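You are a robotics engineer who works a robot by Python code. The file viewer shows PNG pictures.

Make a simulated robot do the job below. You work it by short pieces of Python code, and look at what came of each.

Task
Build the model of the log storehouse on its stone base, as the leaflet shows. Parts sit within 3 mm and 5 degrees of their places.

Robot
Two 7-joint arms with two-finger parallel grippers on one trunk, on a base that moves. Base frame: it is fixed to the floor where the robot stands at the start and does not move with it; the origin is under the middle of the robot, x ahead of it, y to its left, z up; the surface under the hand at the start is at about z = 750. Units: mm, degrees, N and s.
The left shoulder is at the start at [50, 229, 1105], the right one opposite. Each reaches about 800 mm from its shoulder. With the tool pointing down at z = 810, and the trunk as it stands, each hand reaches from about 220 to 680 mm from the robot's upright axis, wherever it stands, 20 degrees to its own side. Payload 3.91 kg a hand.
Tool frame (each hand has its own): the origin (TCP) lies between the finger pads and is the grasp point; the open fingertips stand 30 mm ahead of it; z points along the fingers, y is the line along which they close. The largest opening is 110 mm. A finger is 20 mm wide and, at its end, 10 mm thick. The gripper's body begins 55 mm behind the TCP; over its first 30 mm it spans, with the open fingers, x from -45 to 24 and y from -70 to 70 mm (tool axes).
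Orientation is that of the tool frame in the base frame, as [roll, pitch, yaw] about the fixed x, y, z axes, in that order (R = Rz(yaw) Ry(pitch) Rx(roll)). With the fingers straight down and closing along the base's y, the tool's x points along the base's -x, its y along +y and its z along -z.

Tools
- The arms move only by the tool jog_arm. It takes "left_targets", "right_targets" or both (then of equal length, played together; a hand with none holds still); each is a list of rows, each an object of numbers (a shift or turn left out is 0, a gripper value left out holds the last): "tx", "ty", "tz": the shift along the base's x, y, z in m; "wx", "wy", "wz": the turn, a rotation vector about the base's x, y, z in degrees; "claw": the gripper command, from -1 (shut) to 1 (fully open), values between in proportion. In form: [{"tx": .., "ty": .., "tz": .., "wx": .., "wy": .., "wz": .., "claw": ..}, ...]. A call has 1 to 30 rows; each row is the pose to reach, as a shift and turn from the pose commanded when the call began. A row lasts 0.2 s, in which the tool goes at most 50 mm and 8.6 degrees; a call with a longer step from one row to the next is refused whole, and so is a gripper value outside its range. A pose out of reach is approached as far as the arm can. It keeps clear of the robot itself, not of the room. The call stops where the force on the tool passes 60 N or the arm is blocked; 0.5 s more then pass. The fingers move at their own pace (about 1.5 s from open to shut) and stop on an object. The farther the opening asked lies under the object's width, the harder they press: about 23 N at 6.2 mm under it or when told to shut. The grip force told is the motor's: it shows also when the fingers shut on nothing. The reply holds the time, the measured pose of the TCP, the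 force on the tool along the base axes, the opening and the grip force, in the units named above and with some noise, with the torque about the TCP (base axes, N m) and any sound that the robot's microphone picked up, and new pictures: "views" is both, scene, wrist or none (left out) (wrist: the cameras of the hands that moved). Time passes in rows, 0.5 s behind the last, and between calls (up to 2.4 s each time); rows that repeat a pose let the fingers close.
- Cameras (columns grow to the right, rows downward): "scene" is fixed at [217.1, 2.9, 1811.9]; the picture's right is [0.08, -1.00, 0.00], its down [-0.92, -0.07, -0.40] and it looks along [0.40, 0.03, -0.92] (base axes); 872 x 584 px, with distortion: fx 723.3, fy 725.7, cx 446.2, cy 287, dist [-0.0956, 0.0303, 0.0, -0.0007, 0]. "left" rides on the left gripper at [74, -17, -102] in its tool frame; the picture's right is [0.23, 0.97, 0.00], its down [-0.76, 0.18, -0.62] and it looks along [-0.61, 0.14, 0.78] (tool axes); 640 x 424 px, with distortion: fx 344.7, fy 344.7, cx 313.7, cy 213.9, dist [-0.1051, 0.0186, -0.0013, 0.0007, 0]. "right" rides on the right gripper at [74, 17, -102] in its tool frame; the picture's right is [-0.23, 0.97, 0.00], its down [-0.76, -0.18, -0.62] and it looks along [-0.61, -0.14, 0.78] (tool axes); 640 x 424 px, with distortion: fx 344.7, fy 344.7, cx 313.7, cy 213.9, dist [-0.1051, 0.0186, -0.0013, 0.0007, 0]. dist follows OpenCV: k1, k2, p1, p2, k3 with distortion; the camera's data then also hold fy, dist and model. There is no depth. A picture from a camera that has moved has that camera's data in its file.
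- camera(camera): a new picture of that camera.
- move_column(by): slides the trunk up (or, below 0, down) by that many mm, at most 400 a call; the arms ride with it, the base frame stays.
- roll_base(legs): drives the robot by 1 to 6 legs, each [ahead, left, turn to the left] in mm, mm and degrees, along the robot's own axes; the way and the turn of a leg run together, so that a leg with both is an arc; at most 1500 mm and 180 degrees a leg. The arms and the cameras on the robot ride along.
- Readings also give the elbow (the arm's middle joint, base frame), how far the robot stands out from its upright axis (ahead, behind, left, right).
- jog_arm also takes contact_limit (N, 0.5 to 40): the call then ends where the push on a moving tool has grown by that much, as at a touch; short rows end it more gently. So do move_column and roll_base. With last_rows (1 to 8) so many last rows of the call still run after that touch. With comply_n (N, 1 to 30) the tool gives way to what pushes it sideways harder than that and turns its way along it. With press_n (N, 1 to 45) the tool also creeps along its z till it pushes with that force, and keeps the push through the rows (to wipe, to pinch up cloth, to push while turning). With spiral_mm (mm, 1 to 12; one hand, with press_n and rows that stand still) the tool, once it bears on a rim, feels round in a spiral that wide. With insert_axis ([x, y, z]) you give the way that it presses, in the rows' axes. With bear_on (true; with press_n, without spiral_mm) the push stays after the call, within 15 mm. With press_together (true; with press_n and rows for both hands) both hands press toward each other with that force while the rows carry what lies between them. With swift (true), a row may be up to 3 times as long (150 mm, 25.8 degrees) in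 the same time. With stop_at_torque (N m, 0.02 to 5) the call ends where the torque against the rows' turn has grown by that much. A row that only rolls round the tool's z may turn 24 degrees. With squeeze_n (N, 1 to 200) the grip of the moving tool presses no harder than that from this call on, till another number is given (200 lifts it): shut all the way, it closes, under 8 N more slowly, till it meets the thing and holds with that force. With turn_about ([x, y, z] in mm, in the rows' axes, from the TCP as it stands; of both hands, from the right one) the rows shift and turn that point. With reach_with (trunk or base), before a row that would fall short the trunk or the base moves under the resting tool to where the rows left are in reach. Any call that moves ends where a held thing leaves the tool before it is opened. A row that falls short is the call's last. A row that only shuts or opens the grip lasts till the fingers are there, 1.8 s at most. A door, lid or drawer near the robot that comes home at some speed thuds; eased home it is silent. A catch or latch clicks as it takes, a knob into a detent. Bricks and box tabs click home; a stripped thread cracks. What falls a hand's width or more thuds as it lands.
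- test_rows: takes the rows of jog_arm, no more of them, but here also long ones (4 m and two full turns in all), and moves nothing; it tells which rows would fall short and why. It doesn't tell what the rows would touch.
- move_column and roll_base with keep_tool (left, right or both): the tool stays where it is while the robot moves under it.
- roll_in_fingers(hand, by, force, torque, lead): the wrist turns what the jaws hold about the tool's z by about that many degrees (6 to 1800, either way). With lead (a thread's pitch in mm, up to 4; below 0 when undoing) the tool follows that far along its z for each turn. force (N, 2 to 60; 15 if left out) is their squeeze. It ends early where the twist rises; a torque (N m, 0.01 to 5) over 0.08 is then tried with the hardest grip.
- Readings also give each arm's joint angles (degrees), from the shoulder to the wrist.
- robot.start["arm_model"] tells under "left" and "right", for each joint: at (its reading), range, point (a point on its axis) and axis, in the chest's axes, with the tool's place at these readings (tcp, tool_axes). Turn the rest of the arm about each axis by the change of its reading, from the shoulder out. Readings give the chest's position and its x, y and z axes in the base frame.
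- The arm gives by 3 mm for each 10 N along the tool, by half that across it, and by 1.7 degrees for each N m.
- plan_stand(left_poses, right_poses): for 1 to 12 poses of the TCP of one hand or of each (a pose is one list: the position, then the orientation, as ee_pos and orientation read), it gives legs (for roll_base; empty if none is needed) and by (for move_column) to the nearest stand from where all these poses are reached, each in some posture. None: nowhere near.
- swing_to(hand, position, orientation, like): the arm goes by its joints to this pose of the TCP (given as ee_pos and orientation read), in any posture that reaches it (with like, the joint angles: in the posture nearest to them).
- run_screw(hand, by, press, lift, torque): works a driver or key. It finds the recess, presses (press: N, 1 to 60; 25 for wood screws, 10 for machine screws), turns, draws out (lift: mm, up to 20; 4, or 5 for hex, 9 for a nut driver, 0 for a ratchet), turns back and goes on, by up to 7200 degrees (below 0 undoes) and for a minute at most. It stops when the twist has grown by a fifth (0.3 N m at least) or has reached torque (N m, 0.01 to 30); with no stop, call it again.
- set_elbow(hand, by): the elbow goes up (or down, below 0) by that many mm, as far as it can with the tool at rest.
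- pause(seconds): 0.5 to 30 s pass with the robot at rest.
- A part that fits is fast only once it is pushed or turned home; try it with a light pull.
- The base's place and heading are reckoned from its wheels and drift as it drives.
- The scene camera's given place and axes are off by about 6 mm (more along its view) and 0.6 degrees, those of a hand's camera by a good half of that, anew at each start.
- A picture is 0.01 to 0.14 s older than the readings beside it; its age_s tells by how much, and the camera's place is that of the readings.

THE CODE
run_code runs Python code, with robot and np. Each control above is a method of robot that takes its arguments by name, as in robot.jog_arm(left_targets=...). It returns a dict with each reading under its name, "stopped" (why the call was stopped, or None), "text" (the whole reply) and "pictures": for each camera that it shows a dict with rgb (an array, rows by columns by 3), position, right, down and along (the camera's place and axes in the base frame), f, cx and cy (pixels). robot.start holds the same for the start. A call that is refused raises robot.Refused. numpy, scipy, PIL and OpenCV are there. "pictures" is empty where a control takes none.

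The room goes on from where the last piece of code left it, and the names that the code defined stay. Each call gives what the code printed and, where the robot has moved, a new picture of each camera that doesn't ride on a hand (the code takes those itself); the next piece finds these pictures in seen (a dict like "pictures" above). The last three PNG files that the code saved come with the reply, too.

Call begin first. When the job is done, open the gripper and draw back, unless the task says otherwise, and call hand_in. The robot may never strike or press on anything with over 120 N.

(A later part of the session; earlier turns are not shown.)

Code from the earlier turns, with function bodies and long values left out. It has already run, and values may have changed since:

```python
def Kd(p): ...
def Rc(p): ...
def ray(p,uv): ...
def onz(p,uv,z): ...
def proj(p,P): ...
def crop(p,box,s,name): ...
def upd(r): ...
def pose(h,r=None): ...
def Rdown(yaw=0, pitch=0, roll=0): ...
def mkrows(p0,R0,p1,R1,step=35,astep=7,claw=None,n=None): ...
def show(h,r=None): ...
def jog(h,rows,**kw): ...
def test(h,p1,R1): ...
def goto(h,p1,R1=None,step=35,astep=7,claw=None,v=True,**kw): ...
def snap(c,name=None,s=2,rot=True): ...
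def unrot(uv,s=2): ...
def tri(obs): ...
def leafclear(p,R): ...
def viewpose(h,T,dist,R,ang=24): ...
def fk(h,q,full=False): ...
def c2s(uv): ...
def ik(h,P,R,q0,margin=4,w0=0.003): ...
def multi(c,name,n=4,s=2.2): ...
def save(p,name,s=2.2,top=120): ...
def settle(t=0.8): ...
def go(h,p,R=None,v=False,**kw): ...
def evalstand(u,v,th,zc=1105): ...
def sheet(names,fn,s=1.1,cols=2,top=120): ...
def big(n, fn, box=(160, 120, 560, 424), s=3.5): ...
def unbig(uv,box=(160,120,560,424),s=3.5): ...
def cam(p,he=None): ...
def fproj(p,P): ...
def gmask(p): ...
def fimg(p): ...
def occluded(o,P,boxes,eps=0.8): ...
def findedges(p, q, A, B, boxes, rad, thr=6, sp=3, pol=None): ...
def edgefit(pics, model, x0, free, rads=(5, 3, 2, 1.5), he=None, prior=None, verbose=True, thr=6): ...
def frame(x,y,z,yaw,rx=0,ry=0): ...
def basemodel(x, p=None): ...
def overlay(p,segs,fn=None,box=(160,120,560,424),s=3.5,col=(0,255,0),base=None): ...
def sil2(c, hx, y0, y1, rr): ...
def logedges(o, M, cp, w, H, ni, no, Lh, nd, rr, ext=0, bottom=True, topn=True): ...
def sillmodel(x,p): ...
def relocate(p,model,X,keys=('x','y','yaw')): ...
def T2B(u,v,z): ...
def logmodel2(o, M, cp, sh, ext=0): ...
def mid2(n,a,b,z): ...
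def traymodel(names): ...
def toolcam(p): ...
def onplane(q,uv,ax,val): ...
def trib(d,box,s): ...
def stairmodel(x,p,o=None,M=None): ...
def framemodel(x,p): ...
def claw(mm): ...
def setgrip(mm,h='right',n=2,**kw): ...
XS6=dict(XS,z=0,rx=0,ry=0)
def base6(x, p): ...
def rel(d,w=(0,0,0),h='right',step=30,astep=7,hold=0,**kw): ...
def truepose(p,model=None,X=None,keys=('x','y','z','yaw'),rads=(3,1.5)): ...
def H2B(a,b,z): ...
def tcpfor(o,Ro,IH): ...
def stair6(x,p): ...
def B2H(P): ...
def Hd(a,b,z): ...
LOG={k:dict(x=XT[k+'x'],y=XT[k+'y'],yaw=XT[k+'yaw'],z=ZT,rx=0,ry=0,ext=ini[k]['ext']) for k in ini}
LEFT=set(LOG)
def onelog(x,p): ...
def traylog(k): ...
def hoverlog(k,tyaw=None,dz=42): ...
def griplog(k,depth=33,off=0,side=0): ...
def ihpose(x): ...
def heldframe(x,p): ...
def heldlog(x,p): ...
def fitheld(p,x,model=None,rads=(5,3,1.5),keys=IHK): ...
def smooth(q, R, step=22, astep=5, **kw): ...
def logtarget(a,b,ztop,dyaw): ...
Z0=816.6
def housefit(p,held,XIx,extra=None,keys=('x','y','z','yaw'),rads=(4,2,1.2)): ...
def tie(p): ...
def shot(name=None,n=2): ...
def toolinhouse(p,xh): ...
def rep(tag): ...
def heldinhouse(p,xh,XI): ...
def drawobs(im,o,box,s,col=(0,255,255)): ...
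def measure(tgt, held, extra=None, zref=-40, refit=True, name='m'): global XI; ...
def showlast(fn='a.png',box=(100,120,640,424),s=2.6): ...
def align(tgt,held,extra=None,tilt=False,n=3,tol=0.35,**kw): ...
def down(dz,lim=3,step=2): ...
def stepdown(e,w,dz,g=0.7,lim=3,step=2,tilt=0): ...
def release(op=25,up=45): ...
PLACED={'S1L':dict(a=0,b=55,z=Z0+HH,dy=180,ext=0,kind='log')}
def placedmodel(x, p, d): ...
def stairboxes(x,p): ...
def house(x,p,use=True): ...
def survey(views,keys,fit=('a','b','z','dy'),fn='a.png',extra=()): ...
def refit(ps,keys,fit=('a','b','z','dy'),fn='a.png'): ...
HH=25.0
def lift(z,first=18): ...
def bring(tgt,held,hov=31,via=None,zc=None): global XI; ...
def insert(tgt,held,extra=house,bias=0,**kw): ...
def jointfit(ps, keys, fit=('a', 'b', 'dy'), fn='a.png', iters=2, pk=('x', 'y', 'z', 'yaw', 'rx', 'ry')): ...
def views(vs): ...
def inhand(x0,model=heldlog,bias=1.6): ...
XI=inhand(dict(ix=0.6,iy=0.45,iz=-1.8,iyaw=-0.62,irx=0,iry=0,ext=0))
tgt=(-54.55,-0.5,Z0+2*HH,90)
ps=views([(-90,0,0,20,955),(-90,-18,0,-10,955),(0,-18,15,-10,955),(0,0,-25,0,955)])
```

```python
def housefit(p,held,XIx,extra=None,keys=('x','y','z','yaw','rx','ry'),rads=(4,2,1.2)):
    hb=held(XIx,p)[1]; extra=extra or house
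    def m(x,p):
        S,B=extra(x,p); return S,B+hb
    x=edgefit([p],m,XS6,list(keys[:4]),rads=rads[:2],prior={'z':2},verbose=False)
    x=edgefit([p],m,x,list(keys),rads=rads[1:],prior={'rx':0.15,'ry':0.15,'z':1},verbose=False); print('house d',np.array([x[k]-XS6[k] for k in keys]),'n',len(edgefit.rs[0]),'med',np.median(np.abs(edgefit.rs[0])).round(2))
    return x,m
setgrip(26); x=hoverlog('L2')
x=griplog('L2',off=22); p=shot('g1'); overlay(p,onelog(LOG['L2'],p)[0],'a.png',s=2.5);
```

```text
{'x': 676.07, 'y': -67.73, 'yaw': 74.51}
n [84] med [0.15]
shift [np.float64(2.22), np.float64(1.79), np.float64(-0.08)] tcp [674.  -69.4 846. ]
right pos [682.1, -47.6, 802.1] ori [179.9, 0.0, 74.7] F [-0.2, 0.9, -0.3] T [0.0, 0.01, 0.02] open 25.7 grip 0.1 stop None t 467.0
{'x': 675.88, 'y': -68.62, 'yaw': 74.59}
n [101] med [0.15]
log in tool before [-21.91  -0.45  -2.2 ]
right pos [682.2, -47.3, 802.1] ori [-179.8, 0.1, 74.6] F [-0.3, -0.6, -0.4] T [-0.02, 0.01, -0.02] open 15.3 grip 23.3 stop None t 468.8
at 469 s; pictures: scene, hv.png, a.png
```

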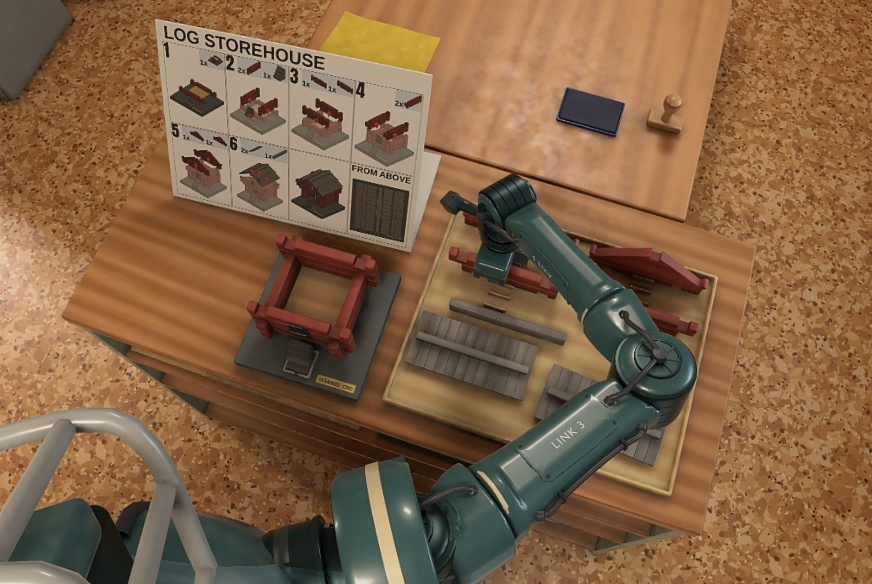

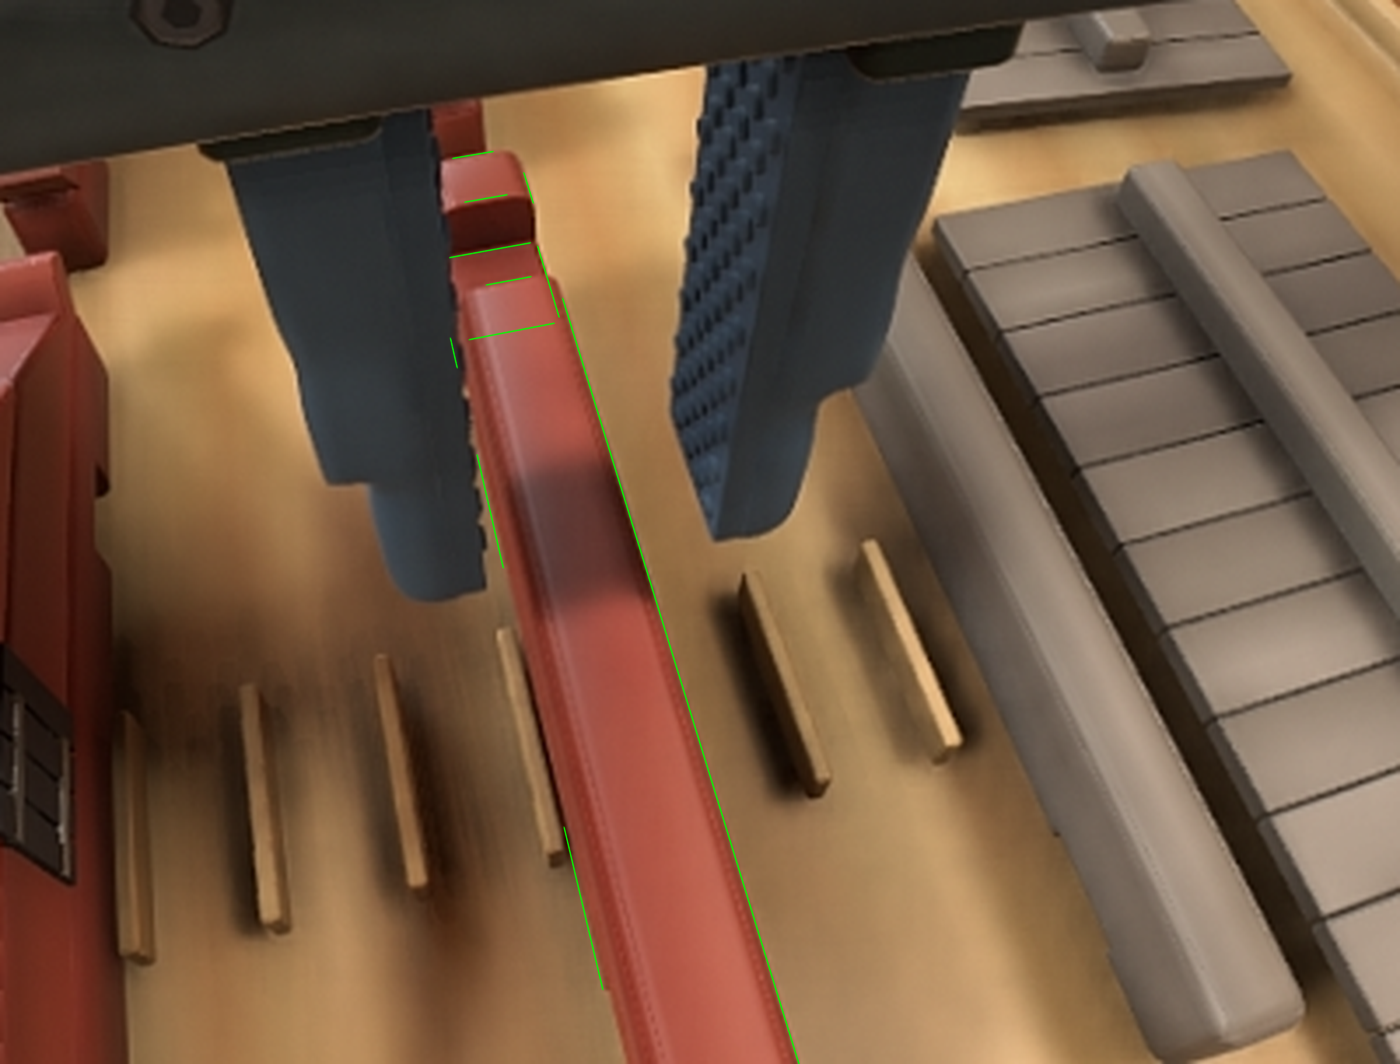

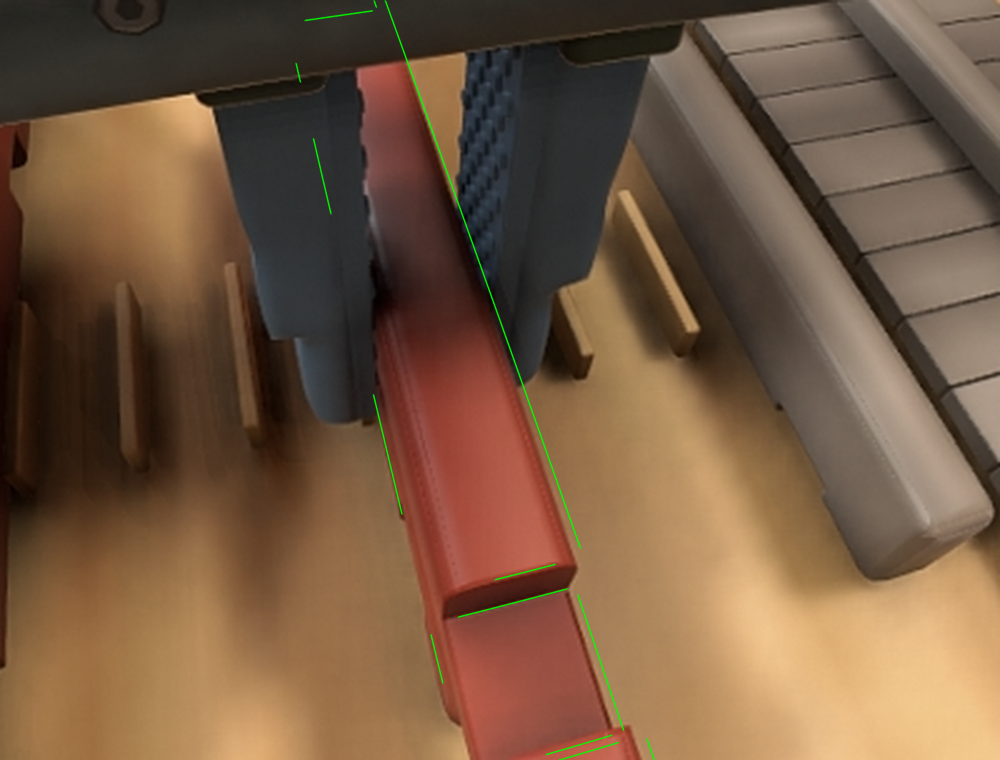

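```python
LEFT.discard('L2'); lift(830)
XI=inhand(dict(ix=-22.3,iy=0.45,iz=-1.0,iyaw=-0.62,irx=-0.2,iry=0,ext=1))
P,R=pose('right'); smooth([P[0],P[1],945],R)
tgt=(-0.2,55.1,Z0+3*HH,180.3); bring(tgt,heldlog,hov=32,via=[(600,80,-60)])
e,w=measure(tgt,heldlog,house,refit=False); showlast()
```

```text
{'ix': -23.35, 'iy': -0.02, 'iz': 0.94, 'iyaw': -0.49}
n [91] med [0.13]
{'ix': -23.23, 'iy': 0.28, 'iyaw': -0.53}
n [80] med [0.25]
right pos [595.3, 277.2, 947.0] ori [-179.9, -0.1, 167.4] F [-0.6, 0.6, -0.6] T [0.01, 0.03, 0.03] open 15.3 grip 22.3 stop None t 482.6
house d [-1.27  0.47  0.01  0.06 -0.19 -0.41] n 330 med 0.27
  IH [-23.23   0.28  -0.66  -0.53] (80, np.float64(0.25)) err a,b,z [ 0.12  2.28 31.35] rot [ 0.29  0.47 -0.01]
at 485 s; pictures: scene, ih.png, a.png
```

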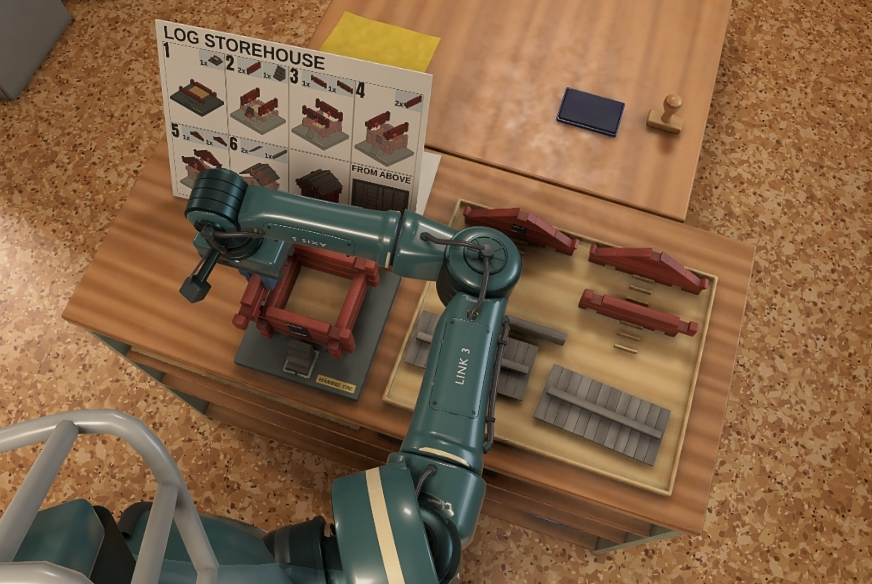

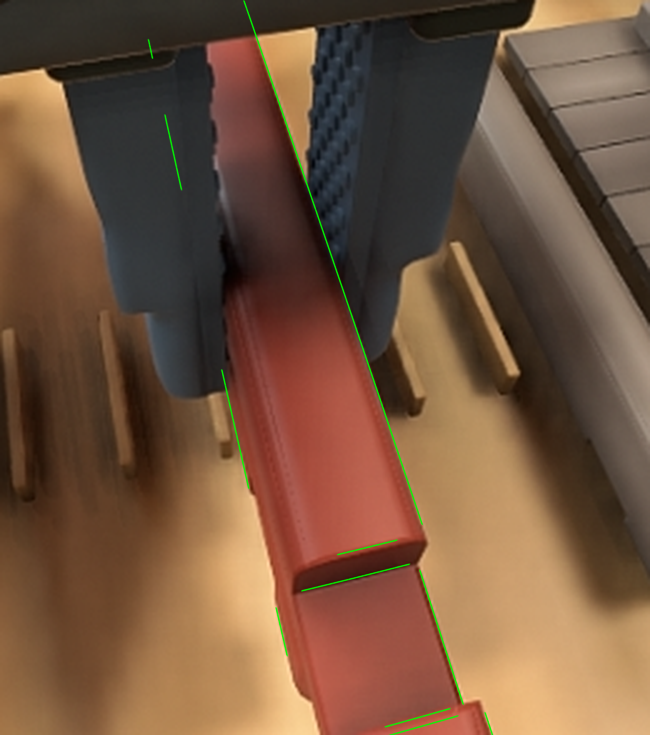

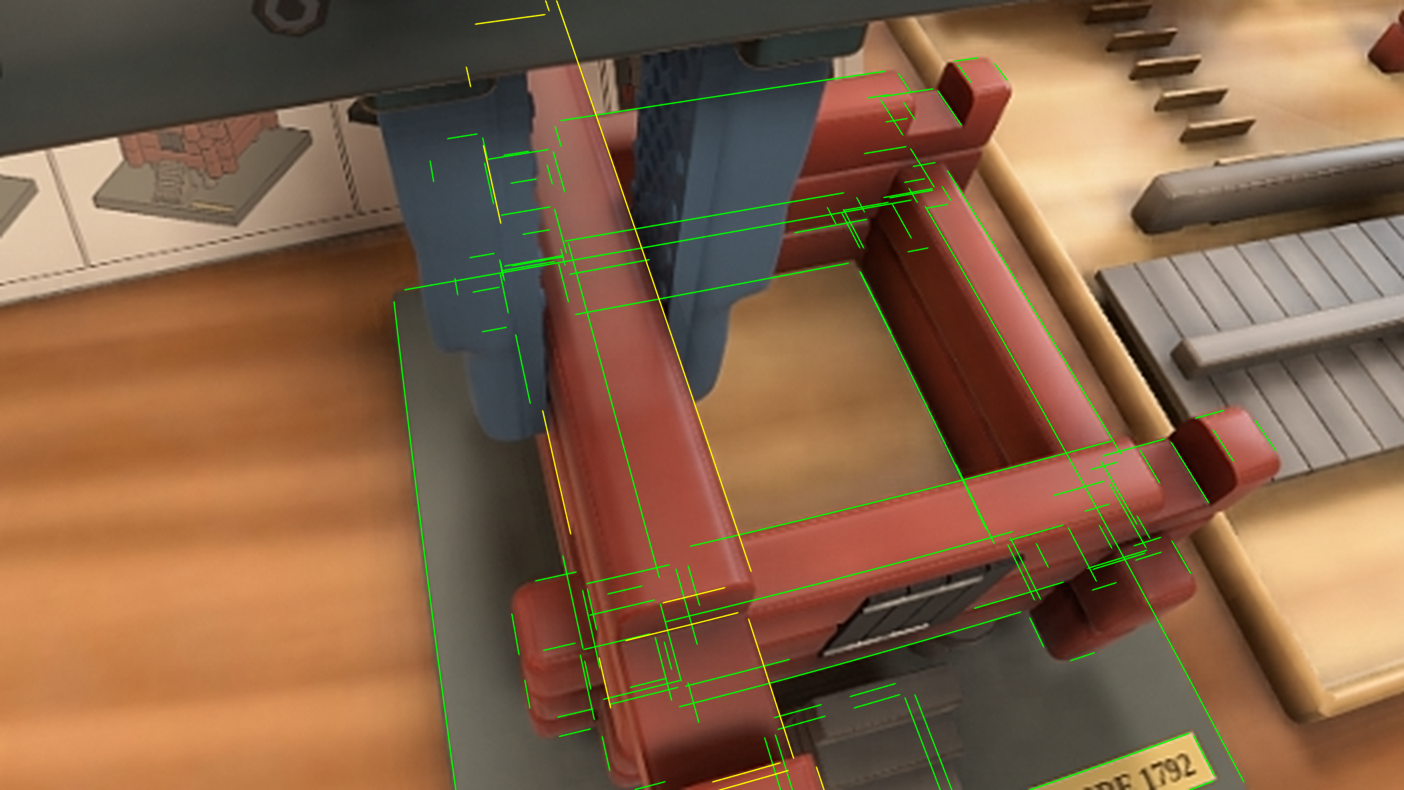

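```python
XI.update(iy=0.4)
stepdown(e,w,2,g=1.0)
st,e,w=insert(tgt,heldlog,refit=False,bias=1.5); showlast()
```

```text
down 2 free z 920.4 F [0.15, 0.0, -0.84] T [-0.02, 0.0, -0.02] open 15.3
house d [-1.38 -0.55 -1.19  0.02 -0.15 -0.35] n 322 med 0.22
  IH [-23.23   0.4   -0.66  -0.53] (330, np.float64(0.27)) err a,b,z [-0.25 -0.08 29.82] rot [ 0.26  0.44 -0.05]
down 5.3 free z 915.4 F [-0.07, -0.32, -0.83] T [0.0, 0.02, 0.02] open 15.3
house d [-1.32 -0.15  0.12  0.09 -0.11 -0.26] n 312 med 0.23
  IH [-23.23   0.4   -0.66  -0.53] (322, np.float64(0.22)) err a,b,z [-0.06 -0.95 24.24] rot [ 0.2   0.43 -0.04]
down 5.7 free z 909.0 F [0.03, -0.17, -0.46] T [0.0, 0.01, 0.01] open 15.3
house d [-0.87  0.4  -0.43  0.06 -0.06 -0.39] n 322 med 0.22
  IH [-23.23   0.4   -0.66  -0.53] (312, np.float64(0.23)) err a,b,z [ 0.97 -0.27 17.9 ] rot [ 0.18  0.49 -0.07]
down 4.9 free z 903.6 F [-0.24, -0.05, -0.82] T [-0.01, -0.01, 0.0] open 15.3
house d [-1.47  0.1   0.55  0.03 -0.14 -0.45] n 325 med 0.23
  IH [-23.23   0.4   -0.66  -0.53] (322, np.float64(0.22)) err a,b,z [ 0.33  0.44 12.67] rot [ 0.19  0.49 -0.05]
down 7.2 free z 897.4 F [0.33, 0.11, -0.36] T [-0.02, -0.06, 0.02] open 15.3
house d [-1.08 -0.52  0.26  0.11 -0.09 -0.53] n 331 med 0.19
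  IH [-23.23   0.4   -0.66  -0.53] (325, np.float64(0.23)) err a,b,z [-0.19 -0.41  5.56] rot [ 0.14  0.53 -0.13]
down 11.1 STOP stopped in row 12 (right hand): the force on the tool changed by as mu z 888.2 F [0.02, -0.28, 0.44] T [0.01, -0.08, -0.05] open 15.3
house d [-1.42  0.75 -0.34  0.06 -0.05 -0.57] n 344 med 0.2
  IH [-23.23   0.4   -0.66  -0.53] (331, np.float64(0.19)) err a,b,z [-0.15  0.04 -3.09] rot [ 0.13  0.48 -0.05]
at 498 s; pictures: scene, a.png
```

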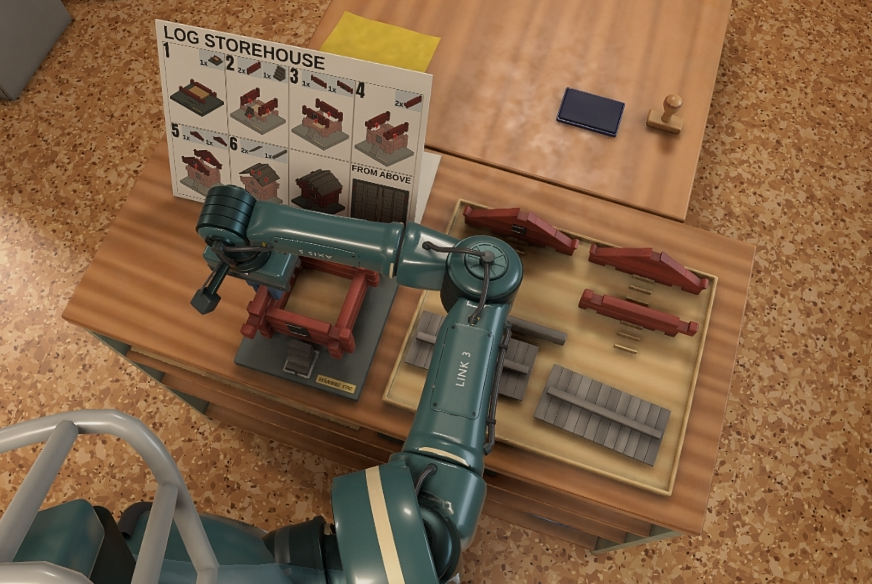

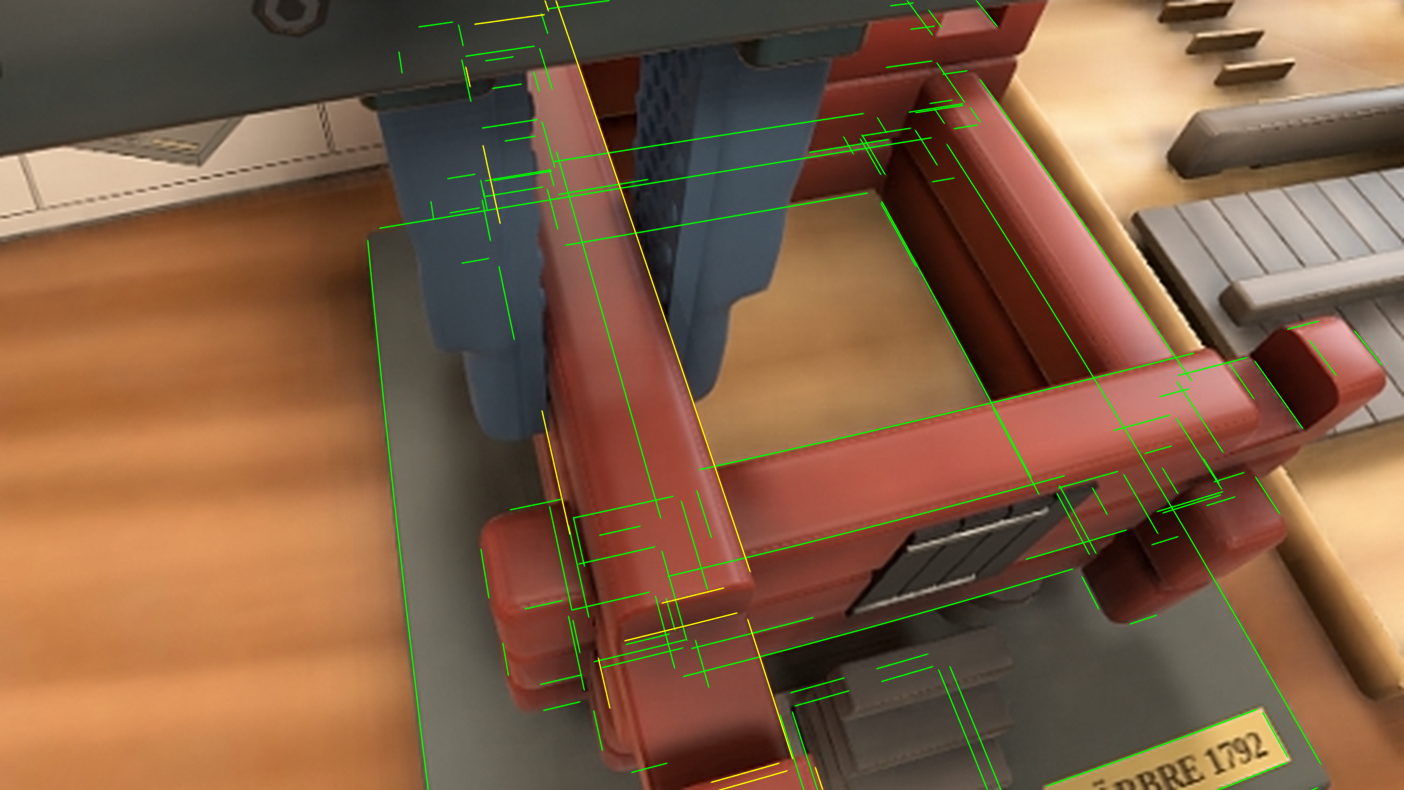

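```python
release(); rel((0,0,15))
PLACED['S2L']=dict(a=-0.3,b=55.1,z=Z0+3*HH-1.5,dy=180.25,ext=1,kind='log',ok=False)
setgrip(26); x=hoverlog('R2')
x=griplog('R2',off=0); LEFT.discard('R2'); lift(830)
XI=inhand(dict(ix=0,iy=0.45,iz=-1.0,iyaw=180-0.6,irx=0.2,iry=0,ext=1))
```

```text
{'x': 625.58, 'y': -253.72, 'yaw': 254.51}
n [96] med [0.17]
shift [np.float64(0.22), np.float64(-1.25), np.float64(0.01)] tcp [ 625.6 -249.7  845.4]
right pos [624.0, -255.1, 801.6] ori [179.8, -0.6, 74.1] F [1.4, -0.5, 0.4] T [-0.01, 0.01, 0.0] open 25.7 grip 0.1 stop None t 514.0
{'x': 625.4, 'y': -254.13, 'yaw': 254.61}
n [80] med [0.13]
log in tool before [ 1.34  1.09 -2.68]
right pos [624.0, -255.1, 801.6] ori [179.8, -0.4, 74.3] F [-0.2, 0.7, -0.9] T [0.0, -0.02, 0.0] open 15.5 grip 22.8 stop None t 515.8
{'ix': 0.84, 'iy': 0.26, 'iz': -0.02, 'iyaw': 179.29}
n [71] med [0.06]
{'ix': 1.21, 'iy': 0.64, 'iyaw': 179.31}
n [67] med [0.13]
at 519 s; pictures: scene, hv.png, ih.png
```

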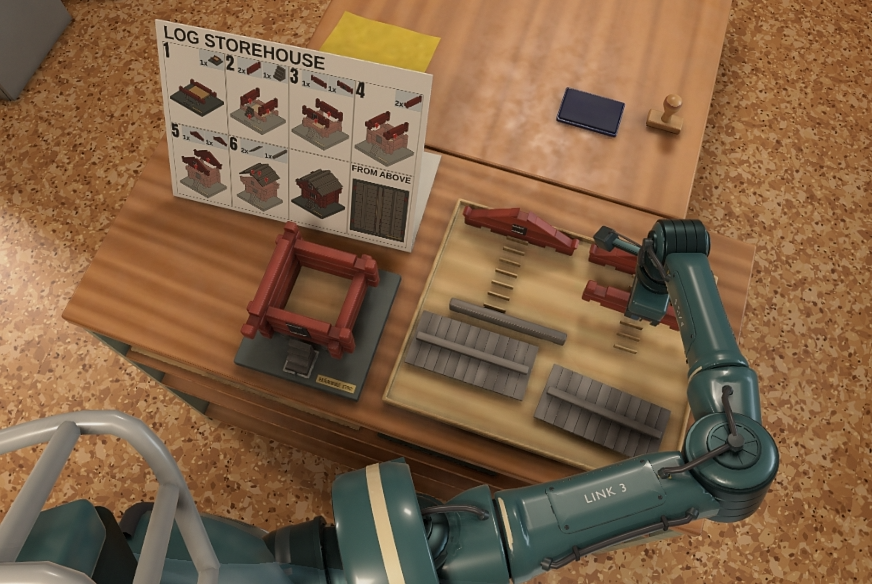

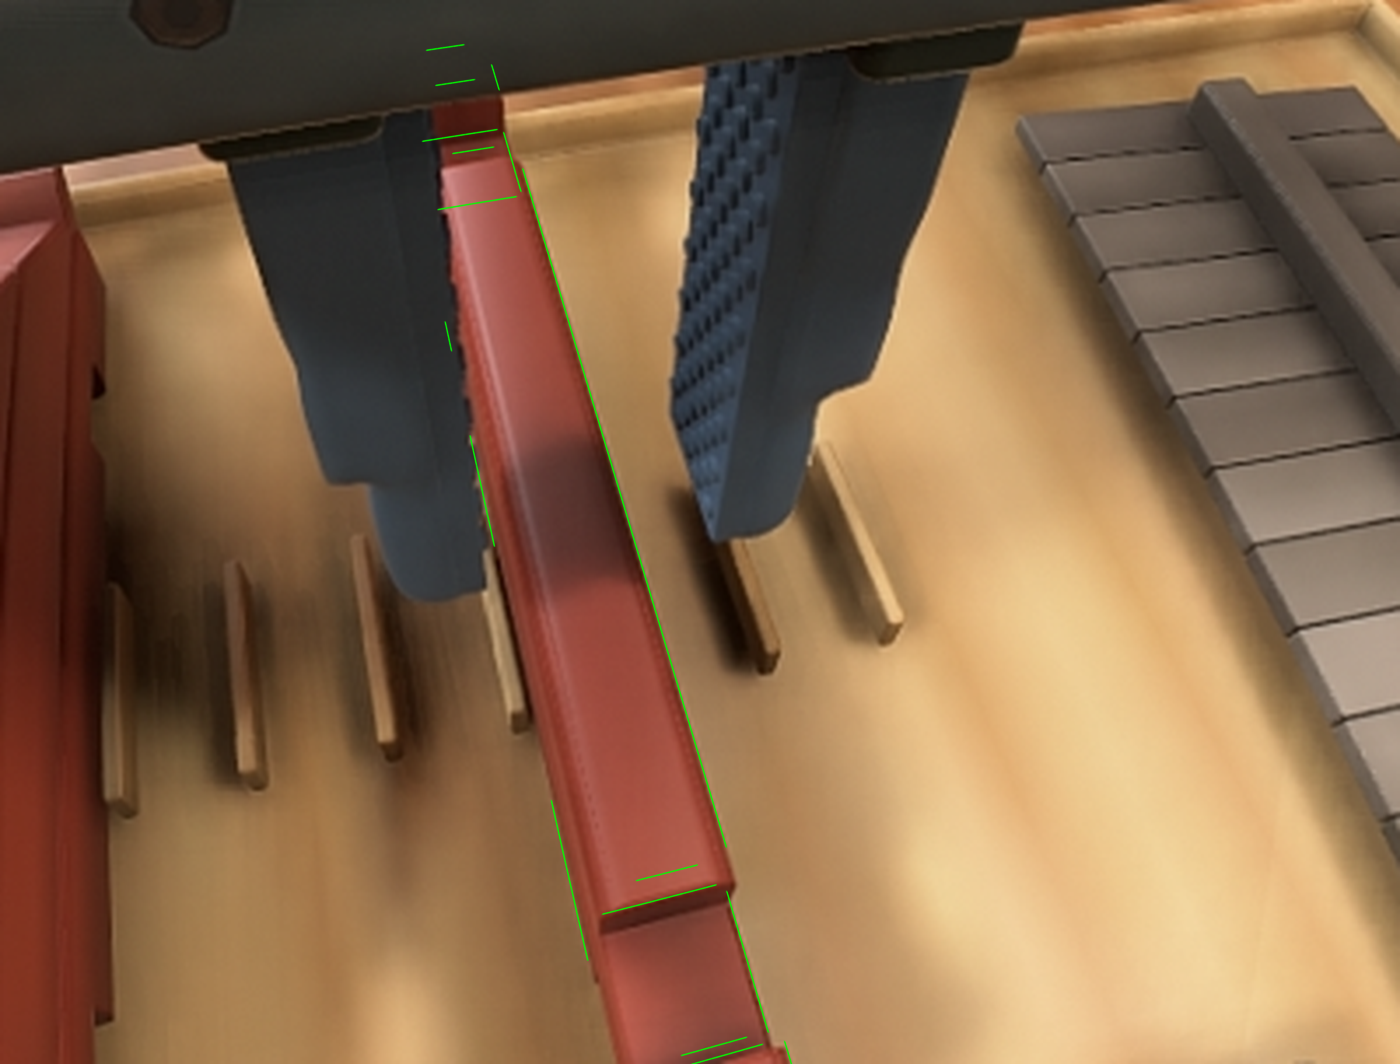

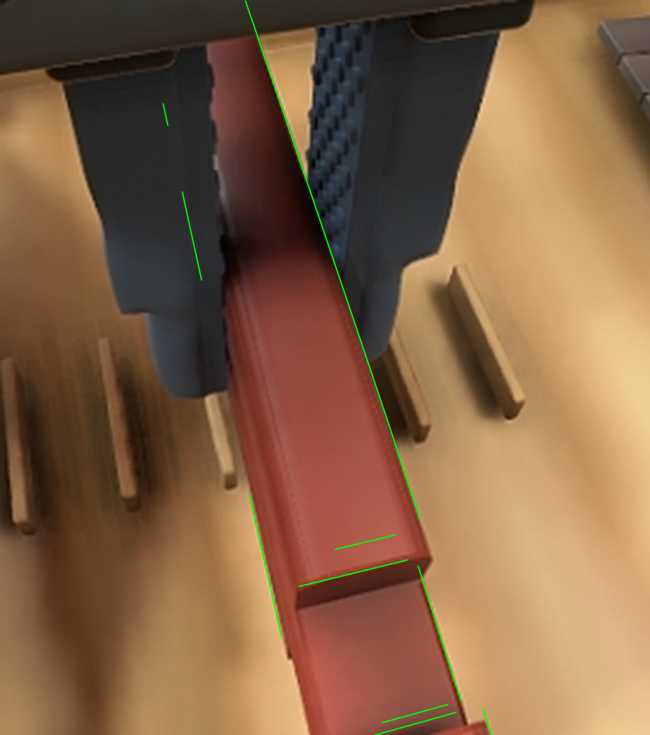

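```python
XI=inhand(dict(ix=3.9,iy=0.45,iz=-1.0,iyaw=180-0.6,irx=0.2,iry=0,ext=1))
P,R=pose('right'); smooth([P[0],P[1],945],R)
tgt=(0.0,-54.8,Z0+3*HH-2,180.3)
print(test('right',[590,-50,945],Rdown(-150)))
bring(tgt,heldlog,hov=33,via=[(590,-50,-150)])
e,w=measure(tgt,heldlog,house,refit=False); showlast()
```

```text
{'ix': 3.51, 'iy': 0.3, 'iz': -0.0, 'iyaw': 179.3}
n [82] med [0.08]
{'ix': 3.81, 'iy': 0.68, 'iyaw': 179.31}
n [76] med [0.1]
every row is in reach
right pos [587.0, 169.7, 942.8] ori [-179.6, 0.1, -12.3] F [0.2, 0.0, -0.2] T [0.0, 0.0, 0.02] open 15.5 grip 22.4 stop None t 529.5
house d [ 1.29 -0.49  0.79 -0.02  0.09  0.31] n 230 med 0.12
  IH [  3.81   0.68  -1.6  179.31] (76, np.float64(0.1)) err a,b,z [-0.24  0.63 32.37] rot [ 0.07 -0.2   0.13]
at 531 s; pictures: scene, ih.png, a.png
```

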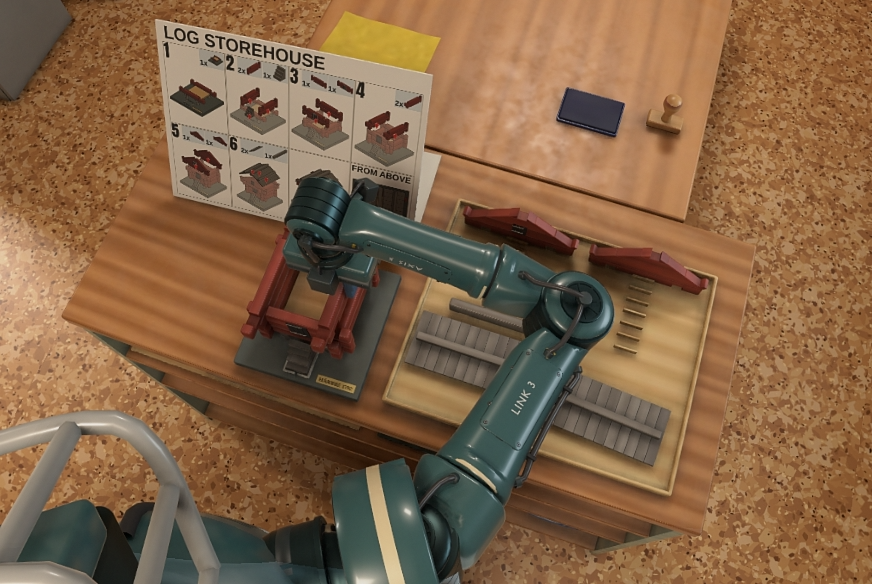

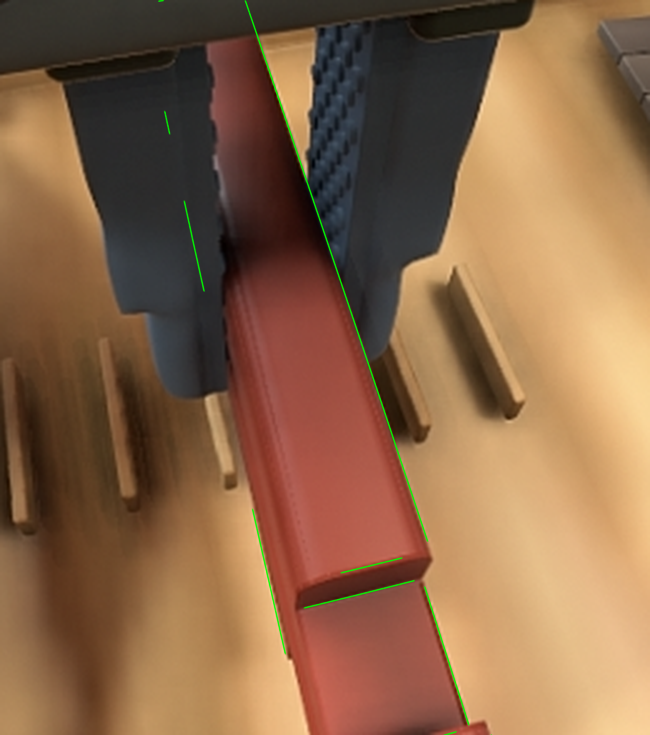

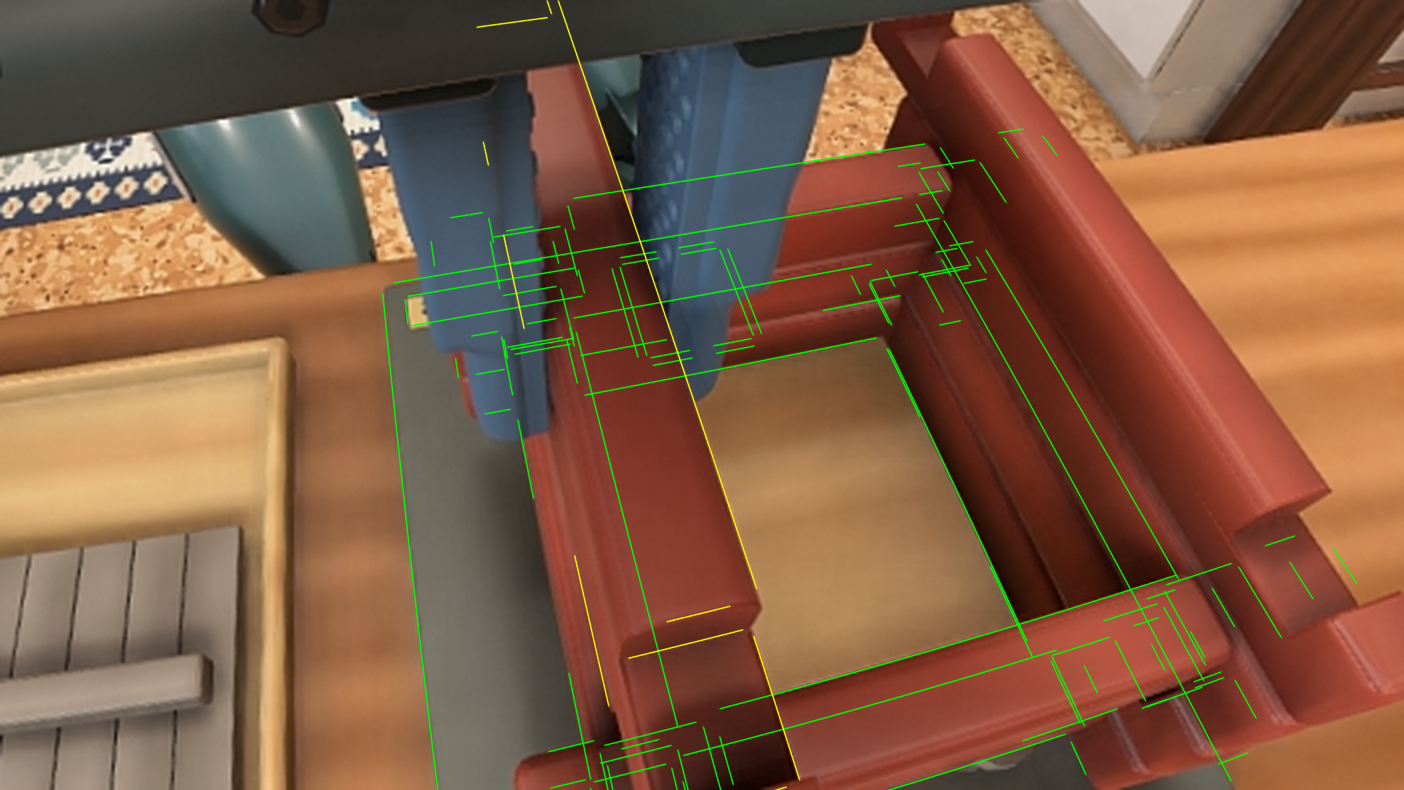

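```python
st,e,w=insert(tgt,heldlog,refit=False,bias=1.0); showlast()
```

```text
house d [ 1.29 -0.5   0.78 -0.03  0.14  0.31] n 230 med 0.11
  IH [  3.81   0.68  -1.6  179.31] (230, np.float64(0.12)) err a,b,z [-0.23  0.69 32.42] rot [ 0.03 -0.2   0.14]
down 7.4 free z 914.0 F [-0.04, -0.39, -0.47] T [0.0, -0.03, 0.01] open 15.5
house d [ 1.38 -0.79  0.46 -0.03  0.2   0.34] n 234 med 0.11
  IH [  3.81   0.68  -1.6  179.31] (230, np.float64(0.11)) err a,b,z [-0.92 -0.29 25.44] rot [-0.04 -0.25  0.14]
down 6.4 free z 906.3 F [-0.04, -0.05, -0.56] T [0.05, 0.03, -0.02] open 15.5
house d [-0.08 -1.3   0.44 -0.02  0.15  0.34] n 238 med 0.11
  IH [  3.81   0.68  -1.6  179.31] (234, np.float64(0.11)) err a,b,z [-0.38 -0.04 18.21] rot [-0.09 -0.22 -0.34]
down 4.7 free z 901.7 F [0.15, 0.09, -0.36] T [-0.02, -0.01, 0.0] open 15.5
house d [ 0.85 -1.37  0.36 -0.13  0.14  0.37] n 234 med 0.08
  IH [  3.81   0.68  -1.6  179.31] (238, np.float64(0.11)) err a,b,z [ 0.04  0.61 13.55] rot [-0.04 -0.24 -0.28]
down 7.6 STOP stopped in row 6 (right hand): the force on the tool changed by as muc z 897.8 F [-0.53, -0.69, 0.34] T [-0.05, -0.02, -0.05] open 15.5
house d [ 0.05 -0.4   0.69 -0.11  0.17  0.36] n 234 med 0.11
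  IH [  3.81   0.68  -1.6  179.31] (234, np.float64(0.08)) err a,b,z [0.2  1.01 8.82] rot [-0.04 -0.34  0.11]
at 540 s; pictures: scene, a.png
```

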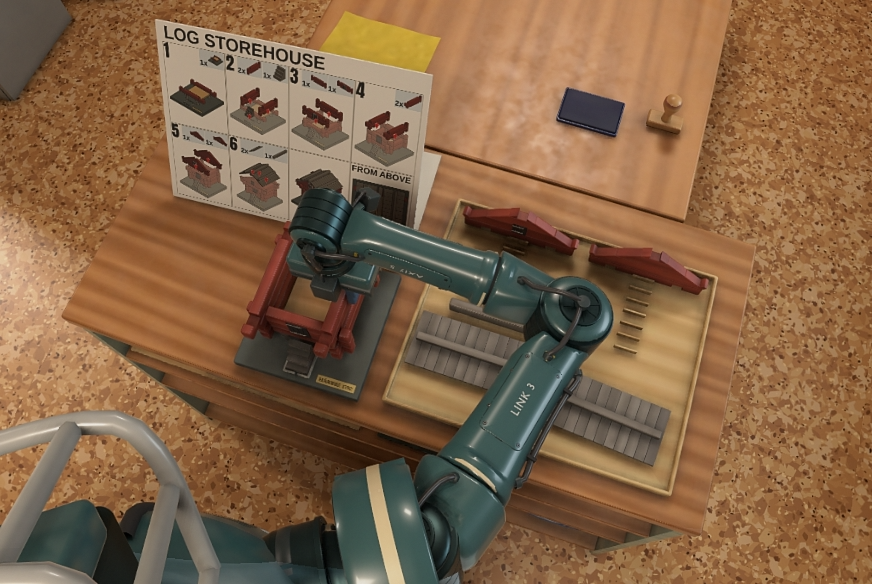

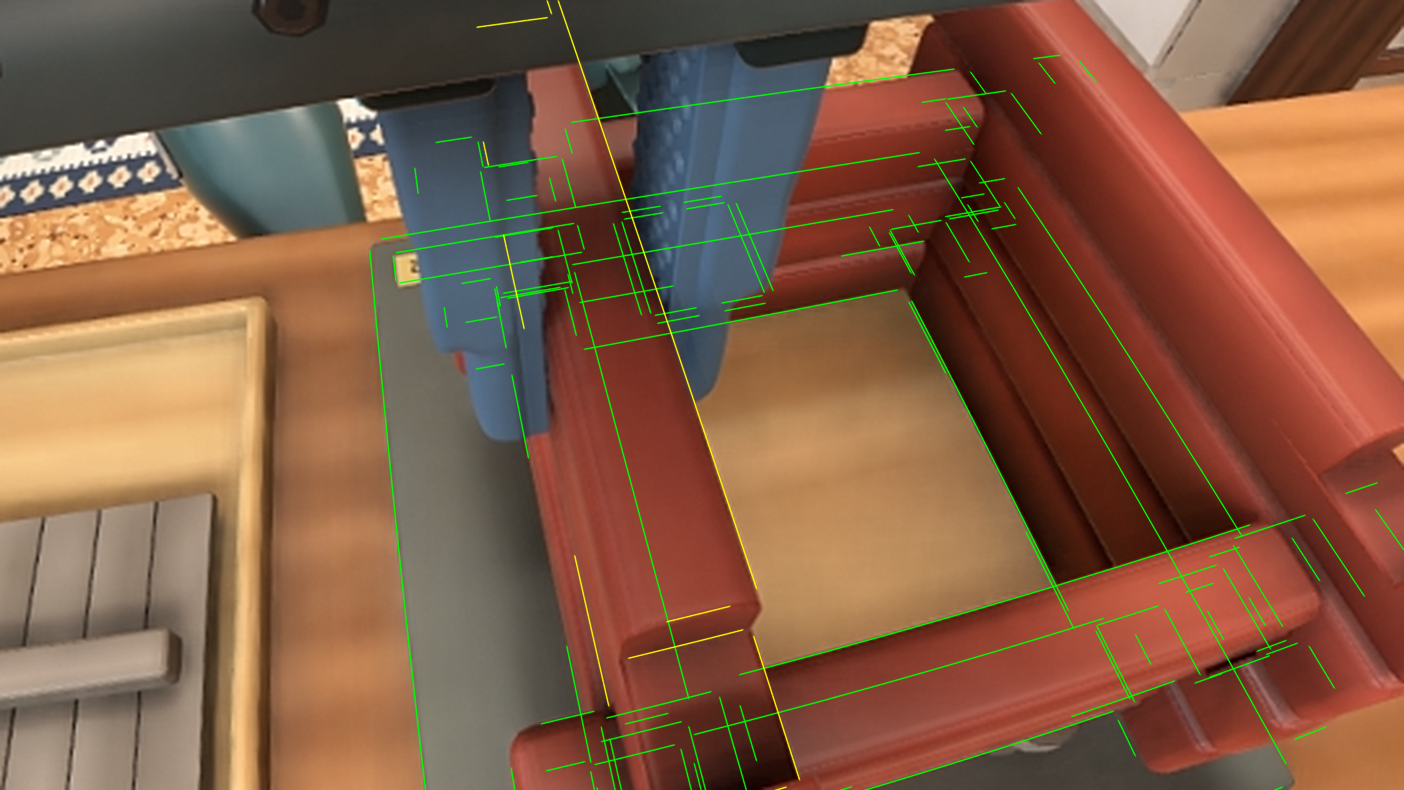

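```python
stepdown(e,w,-2,g=1.0); e,w=measure(tgt,heldlog,house,refit=False)
st=stepdown(e,w,6,g=0.6,step=1.2); e,w=measure(tgt,heldlog,house,refit=False)
if not st: st=stepdown(e,w,e[2]+5,g=0.4,step=1.0,lim=2.5); e,w=measure(tgt,heldlog,house,refit=False)
```

```text
down -2 free z 900.2 F [-0.07, 0.32, -0.58] T [0.0, -0.02, -0.01] open 15.5
house d [ 0.56 -0.19  0.78  0.03 -0.2   0.27] n 233 med 0.14
  IH [  3.81   0.68  -1.6  179.31] (234, np.float64(0.11)) err a,b,z [-0.43 -0.73 10.57] rot [ 0.32 -0.18  0.2 ]
down 6 free z 894.3 F [-0.35, -0.45, -0.47] T [-0.02, -0.05, 0.03] open 15.5
house d [ 0.96 -0.73  0.78 -0.18  0.02  0.33] n 241 med 0.12
  IH [  3.81   0.68  -1.6  179.31] (233, np.float64(0.14)) err a,b,z [ 0.62 -0.14  5.26] rot [ 0.09 -0.13 -0.13]
down 10.3 STOP stopped in row 10 (right hand): the force on the tool changed by as mu z 887.1 F [-0.31, -0.01, 0.78] T [0.0, -0.08, 0.01] open 15.5
house d [ 0.66 -0.87  0.42 -0.11  0.01  0.39] n 216 med 0.08
  IH [  3.81   0.68  -1.6  179.31] (241, np.float64(0.12)) err a,b,z [ 0.69  0.63 -1.01] rot [ 0.06 -0.37 -0.17]
at 547 s; pictures: scene
```

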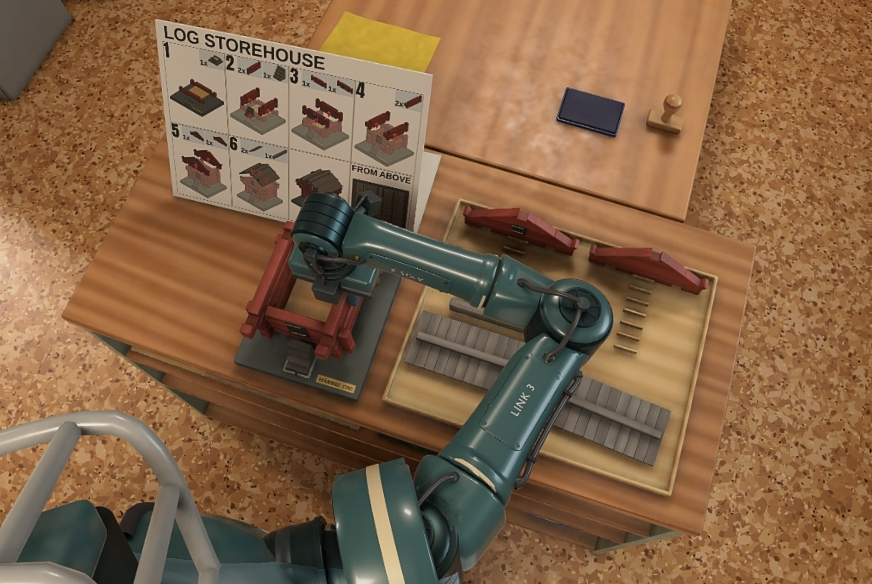

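```python
release(); rel((0,0,40)); setgrip(110)
PLACED['S2R']=dict(a=0.6,b=-54.3,z=Z0+3*HH-1.5,dy=180.15,ext=1,kind='log',ok=False)
ps=views([(-180,0,10,0,990),(-90,-18,-10,-10,980),(-90,5,-10,40,980),(0,-18,5,-10,980),(0,5,-50,0,980)])
for k in('B1','F1','S1L','S1R'): PLACED[k]['ok']=True
qs=jointfit(ps,['S2L','S2R','B1','F1'],fit=('a','b','z','dy','rx','ry'))
```

```text
S2L {'a': -0.89, 'b': 55.61, 'z': 889.35, 'dy': 180.21, 'rx': 0.13, 'ry': -0.05}
n [97, 110, 112, 66, 85] med [0.11, 0.13, 0.17, 0.24, 0.2]
S2R {'a': 0.67, 'b': -54.25, 'z': 888.99, 'dy': 180.14, 'rx': 0.22, 'ry': -0.22}
n [75, 102, 91, 110, 94] med [0.17, 0.14, 0.2, 0.2, 0.42]
B1 {'a': 54.66, 'b': 0.75, 'z': 865.4, 'dy': 90.14, 'rx': -0.07, 'ry': -0.15}
n [55, 64, 55, 55, 60] med [0.26, 0.12, 0.15, 0.17, 0.37]
F1 {'a': -55.42, 'b': 0.35, 'z': 865.05, 'dy': 90.13, 'rx': -1.05, 'ry': 0.0}
n [53, 47, 45, 76, 65] med [1.12, 0.26, 0.15, 0.12, 0.12]
view [ 0.17 -0.24  0.77 -0.01  0.27 -0.  ] 0.15
view [ 0.04  0.33  0.33  0.03 -0.05  0.3 ] 0.16
view [-0.42  0.49 -0.16 -0.05 -0.03  0.09] 0.17
view [-0.86 -0.46  0.85  0.18 -0.45 -0.33] 0.19
view [-1.29 -1.3   0.95 -0.09 -0.35 -0.82] 0.21
at 569 s; pictures: scene, a.png
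```

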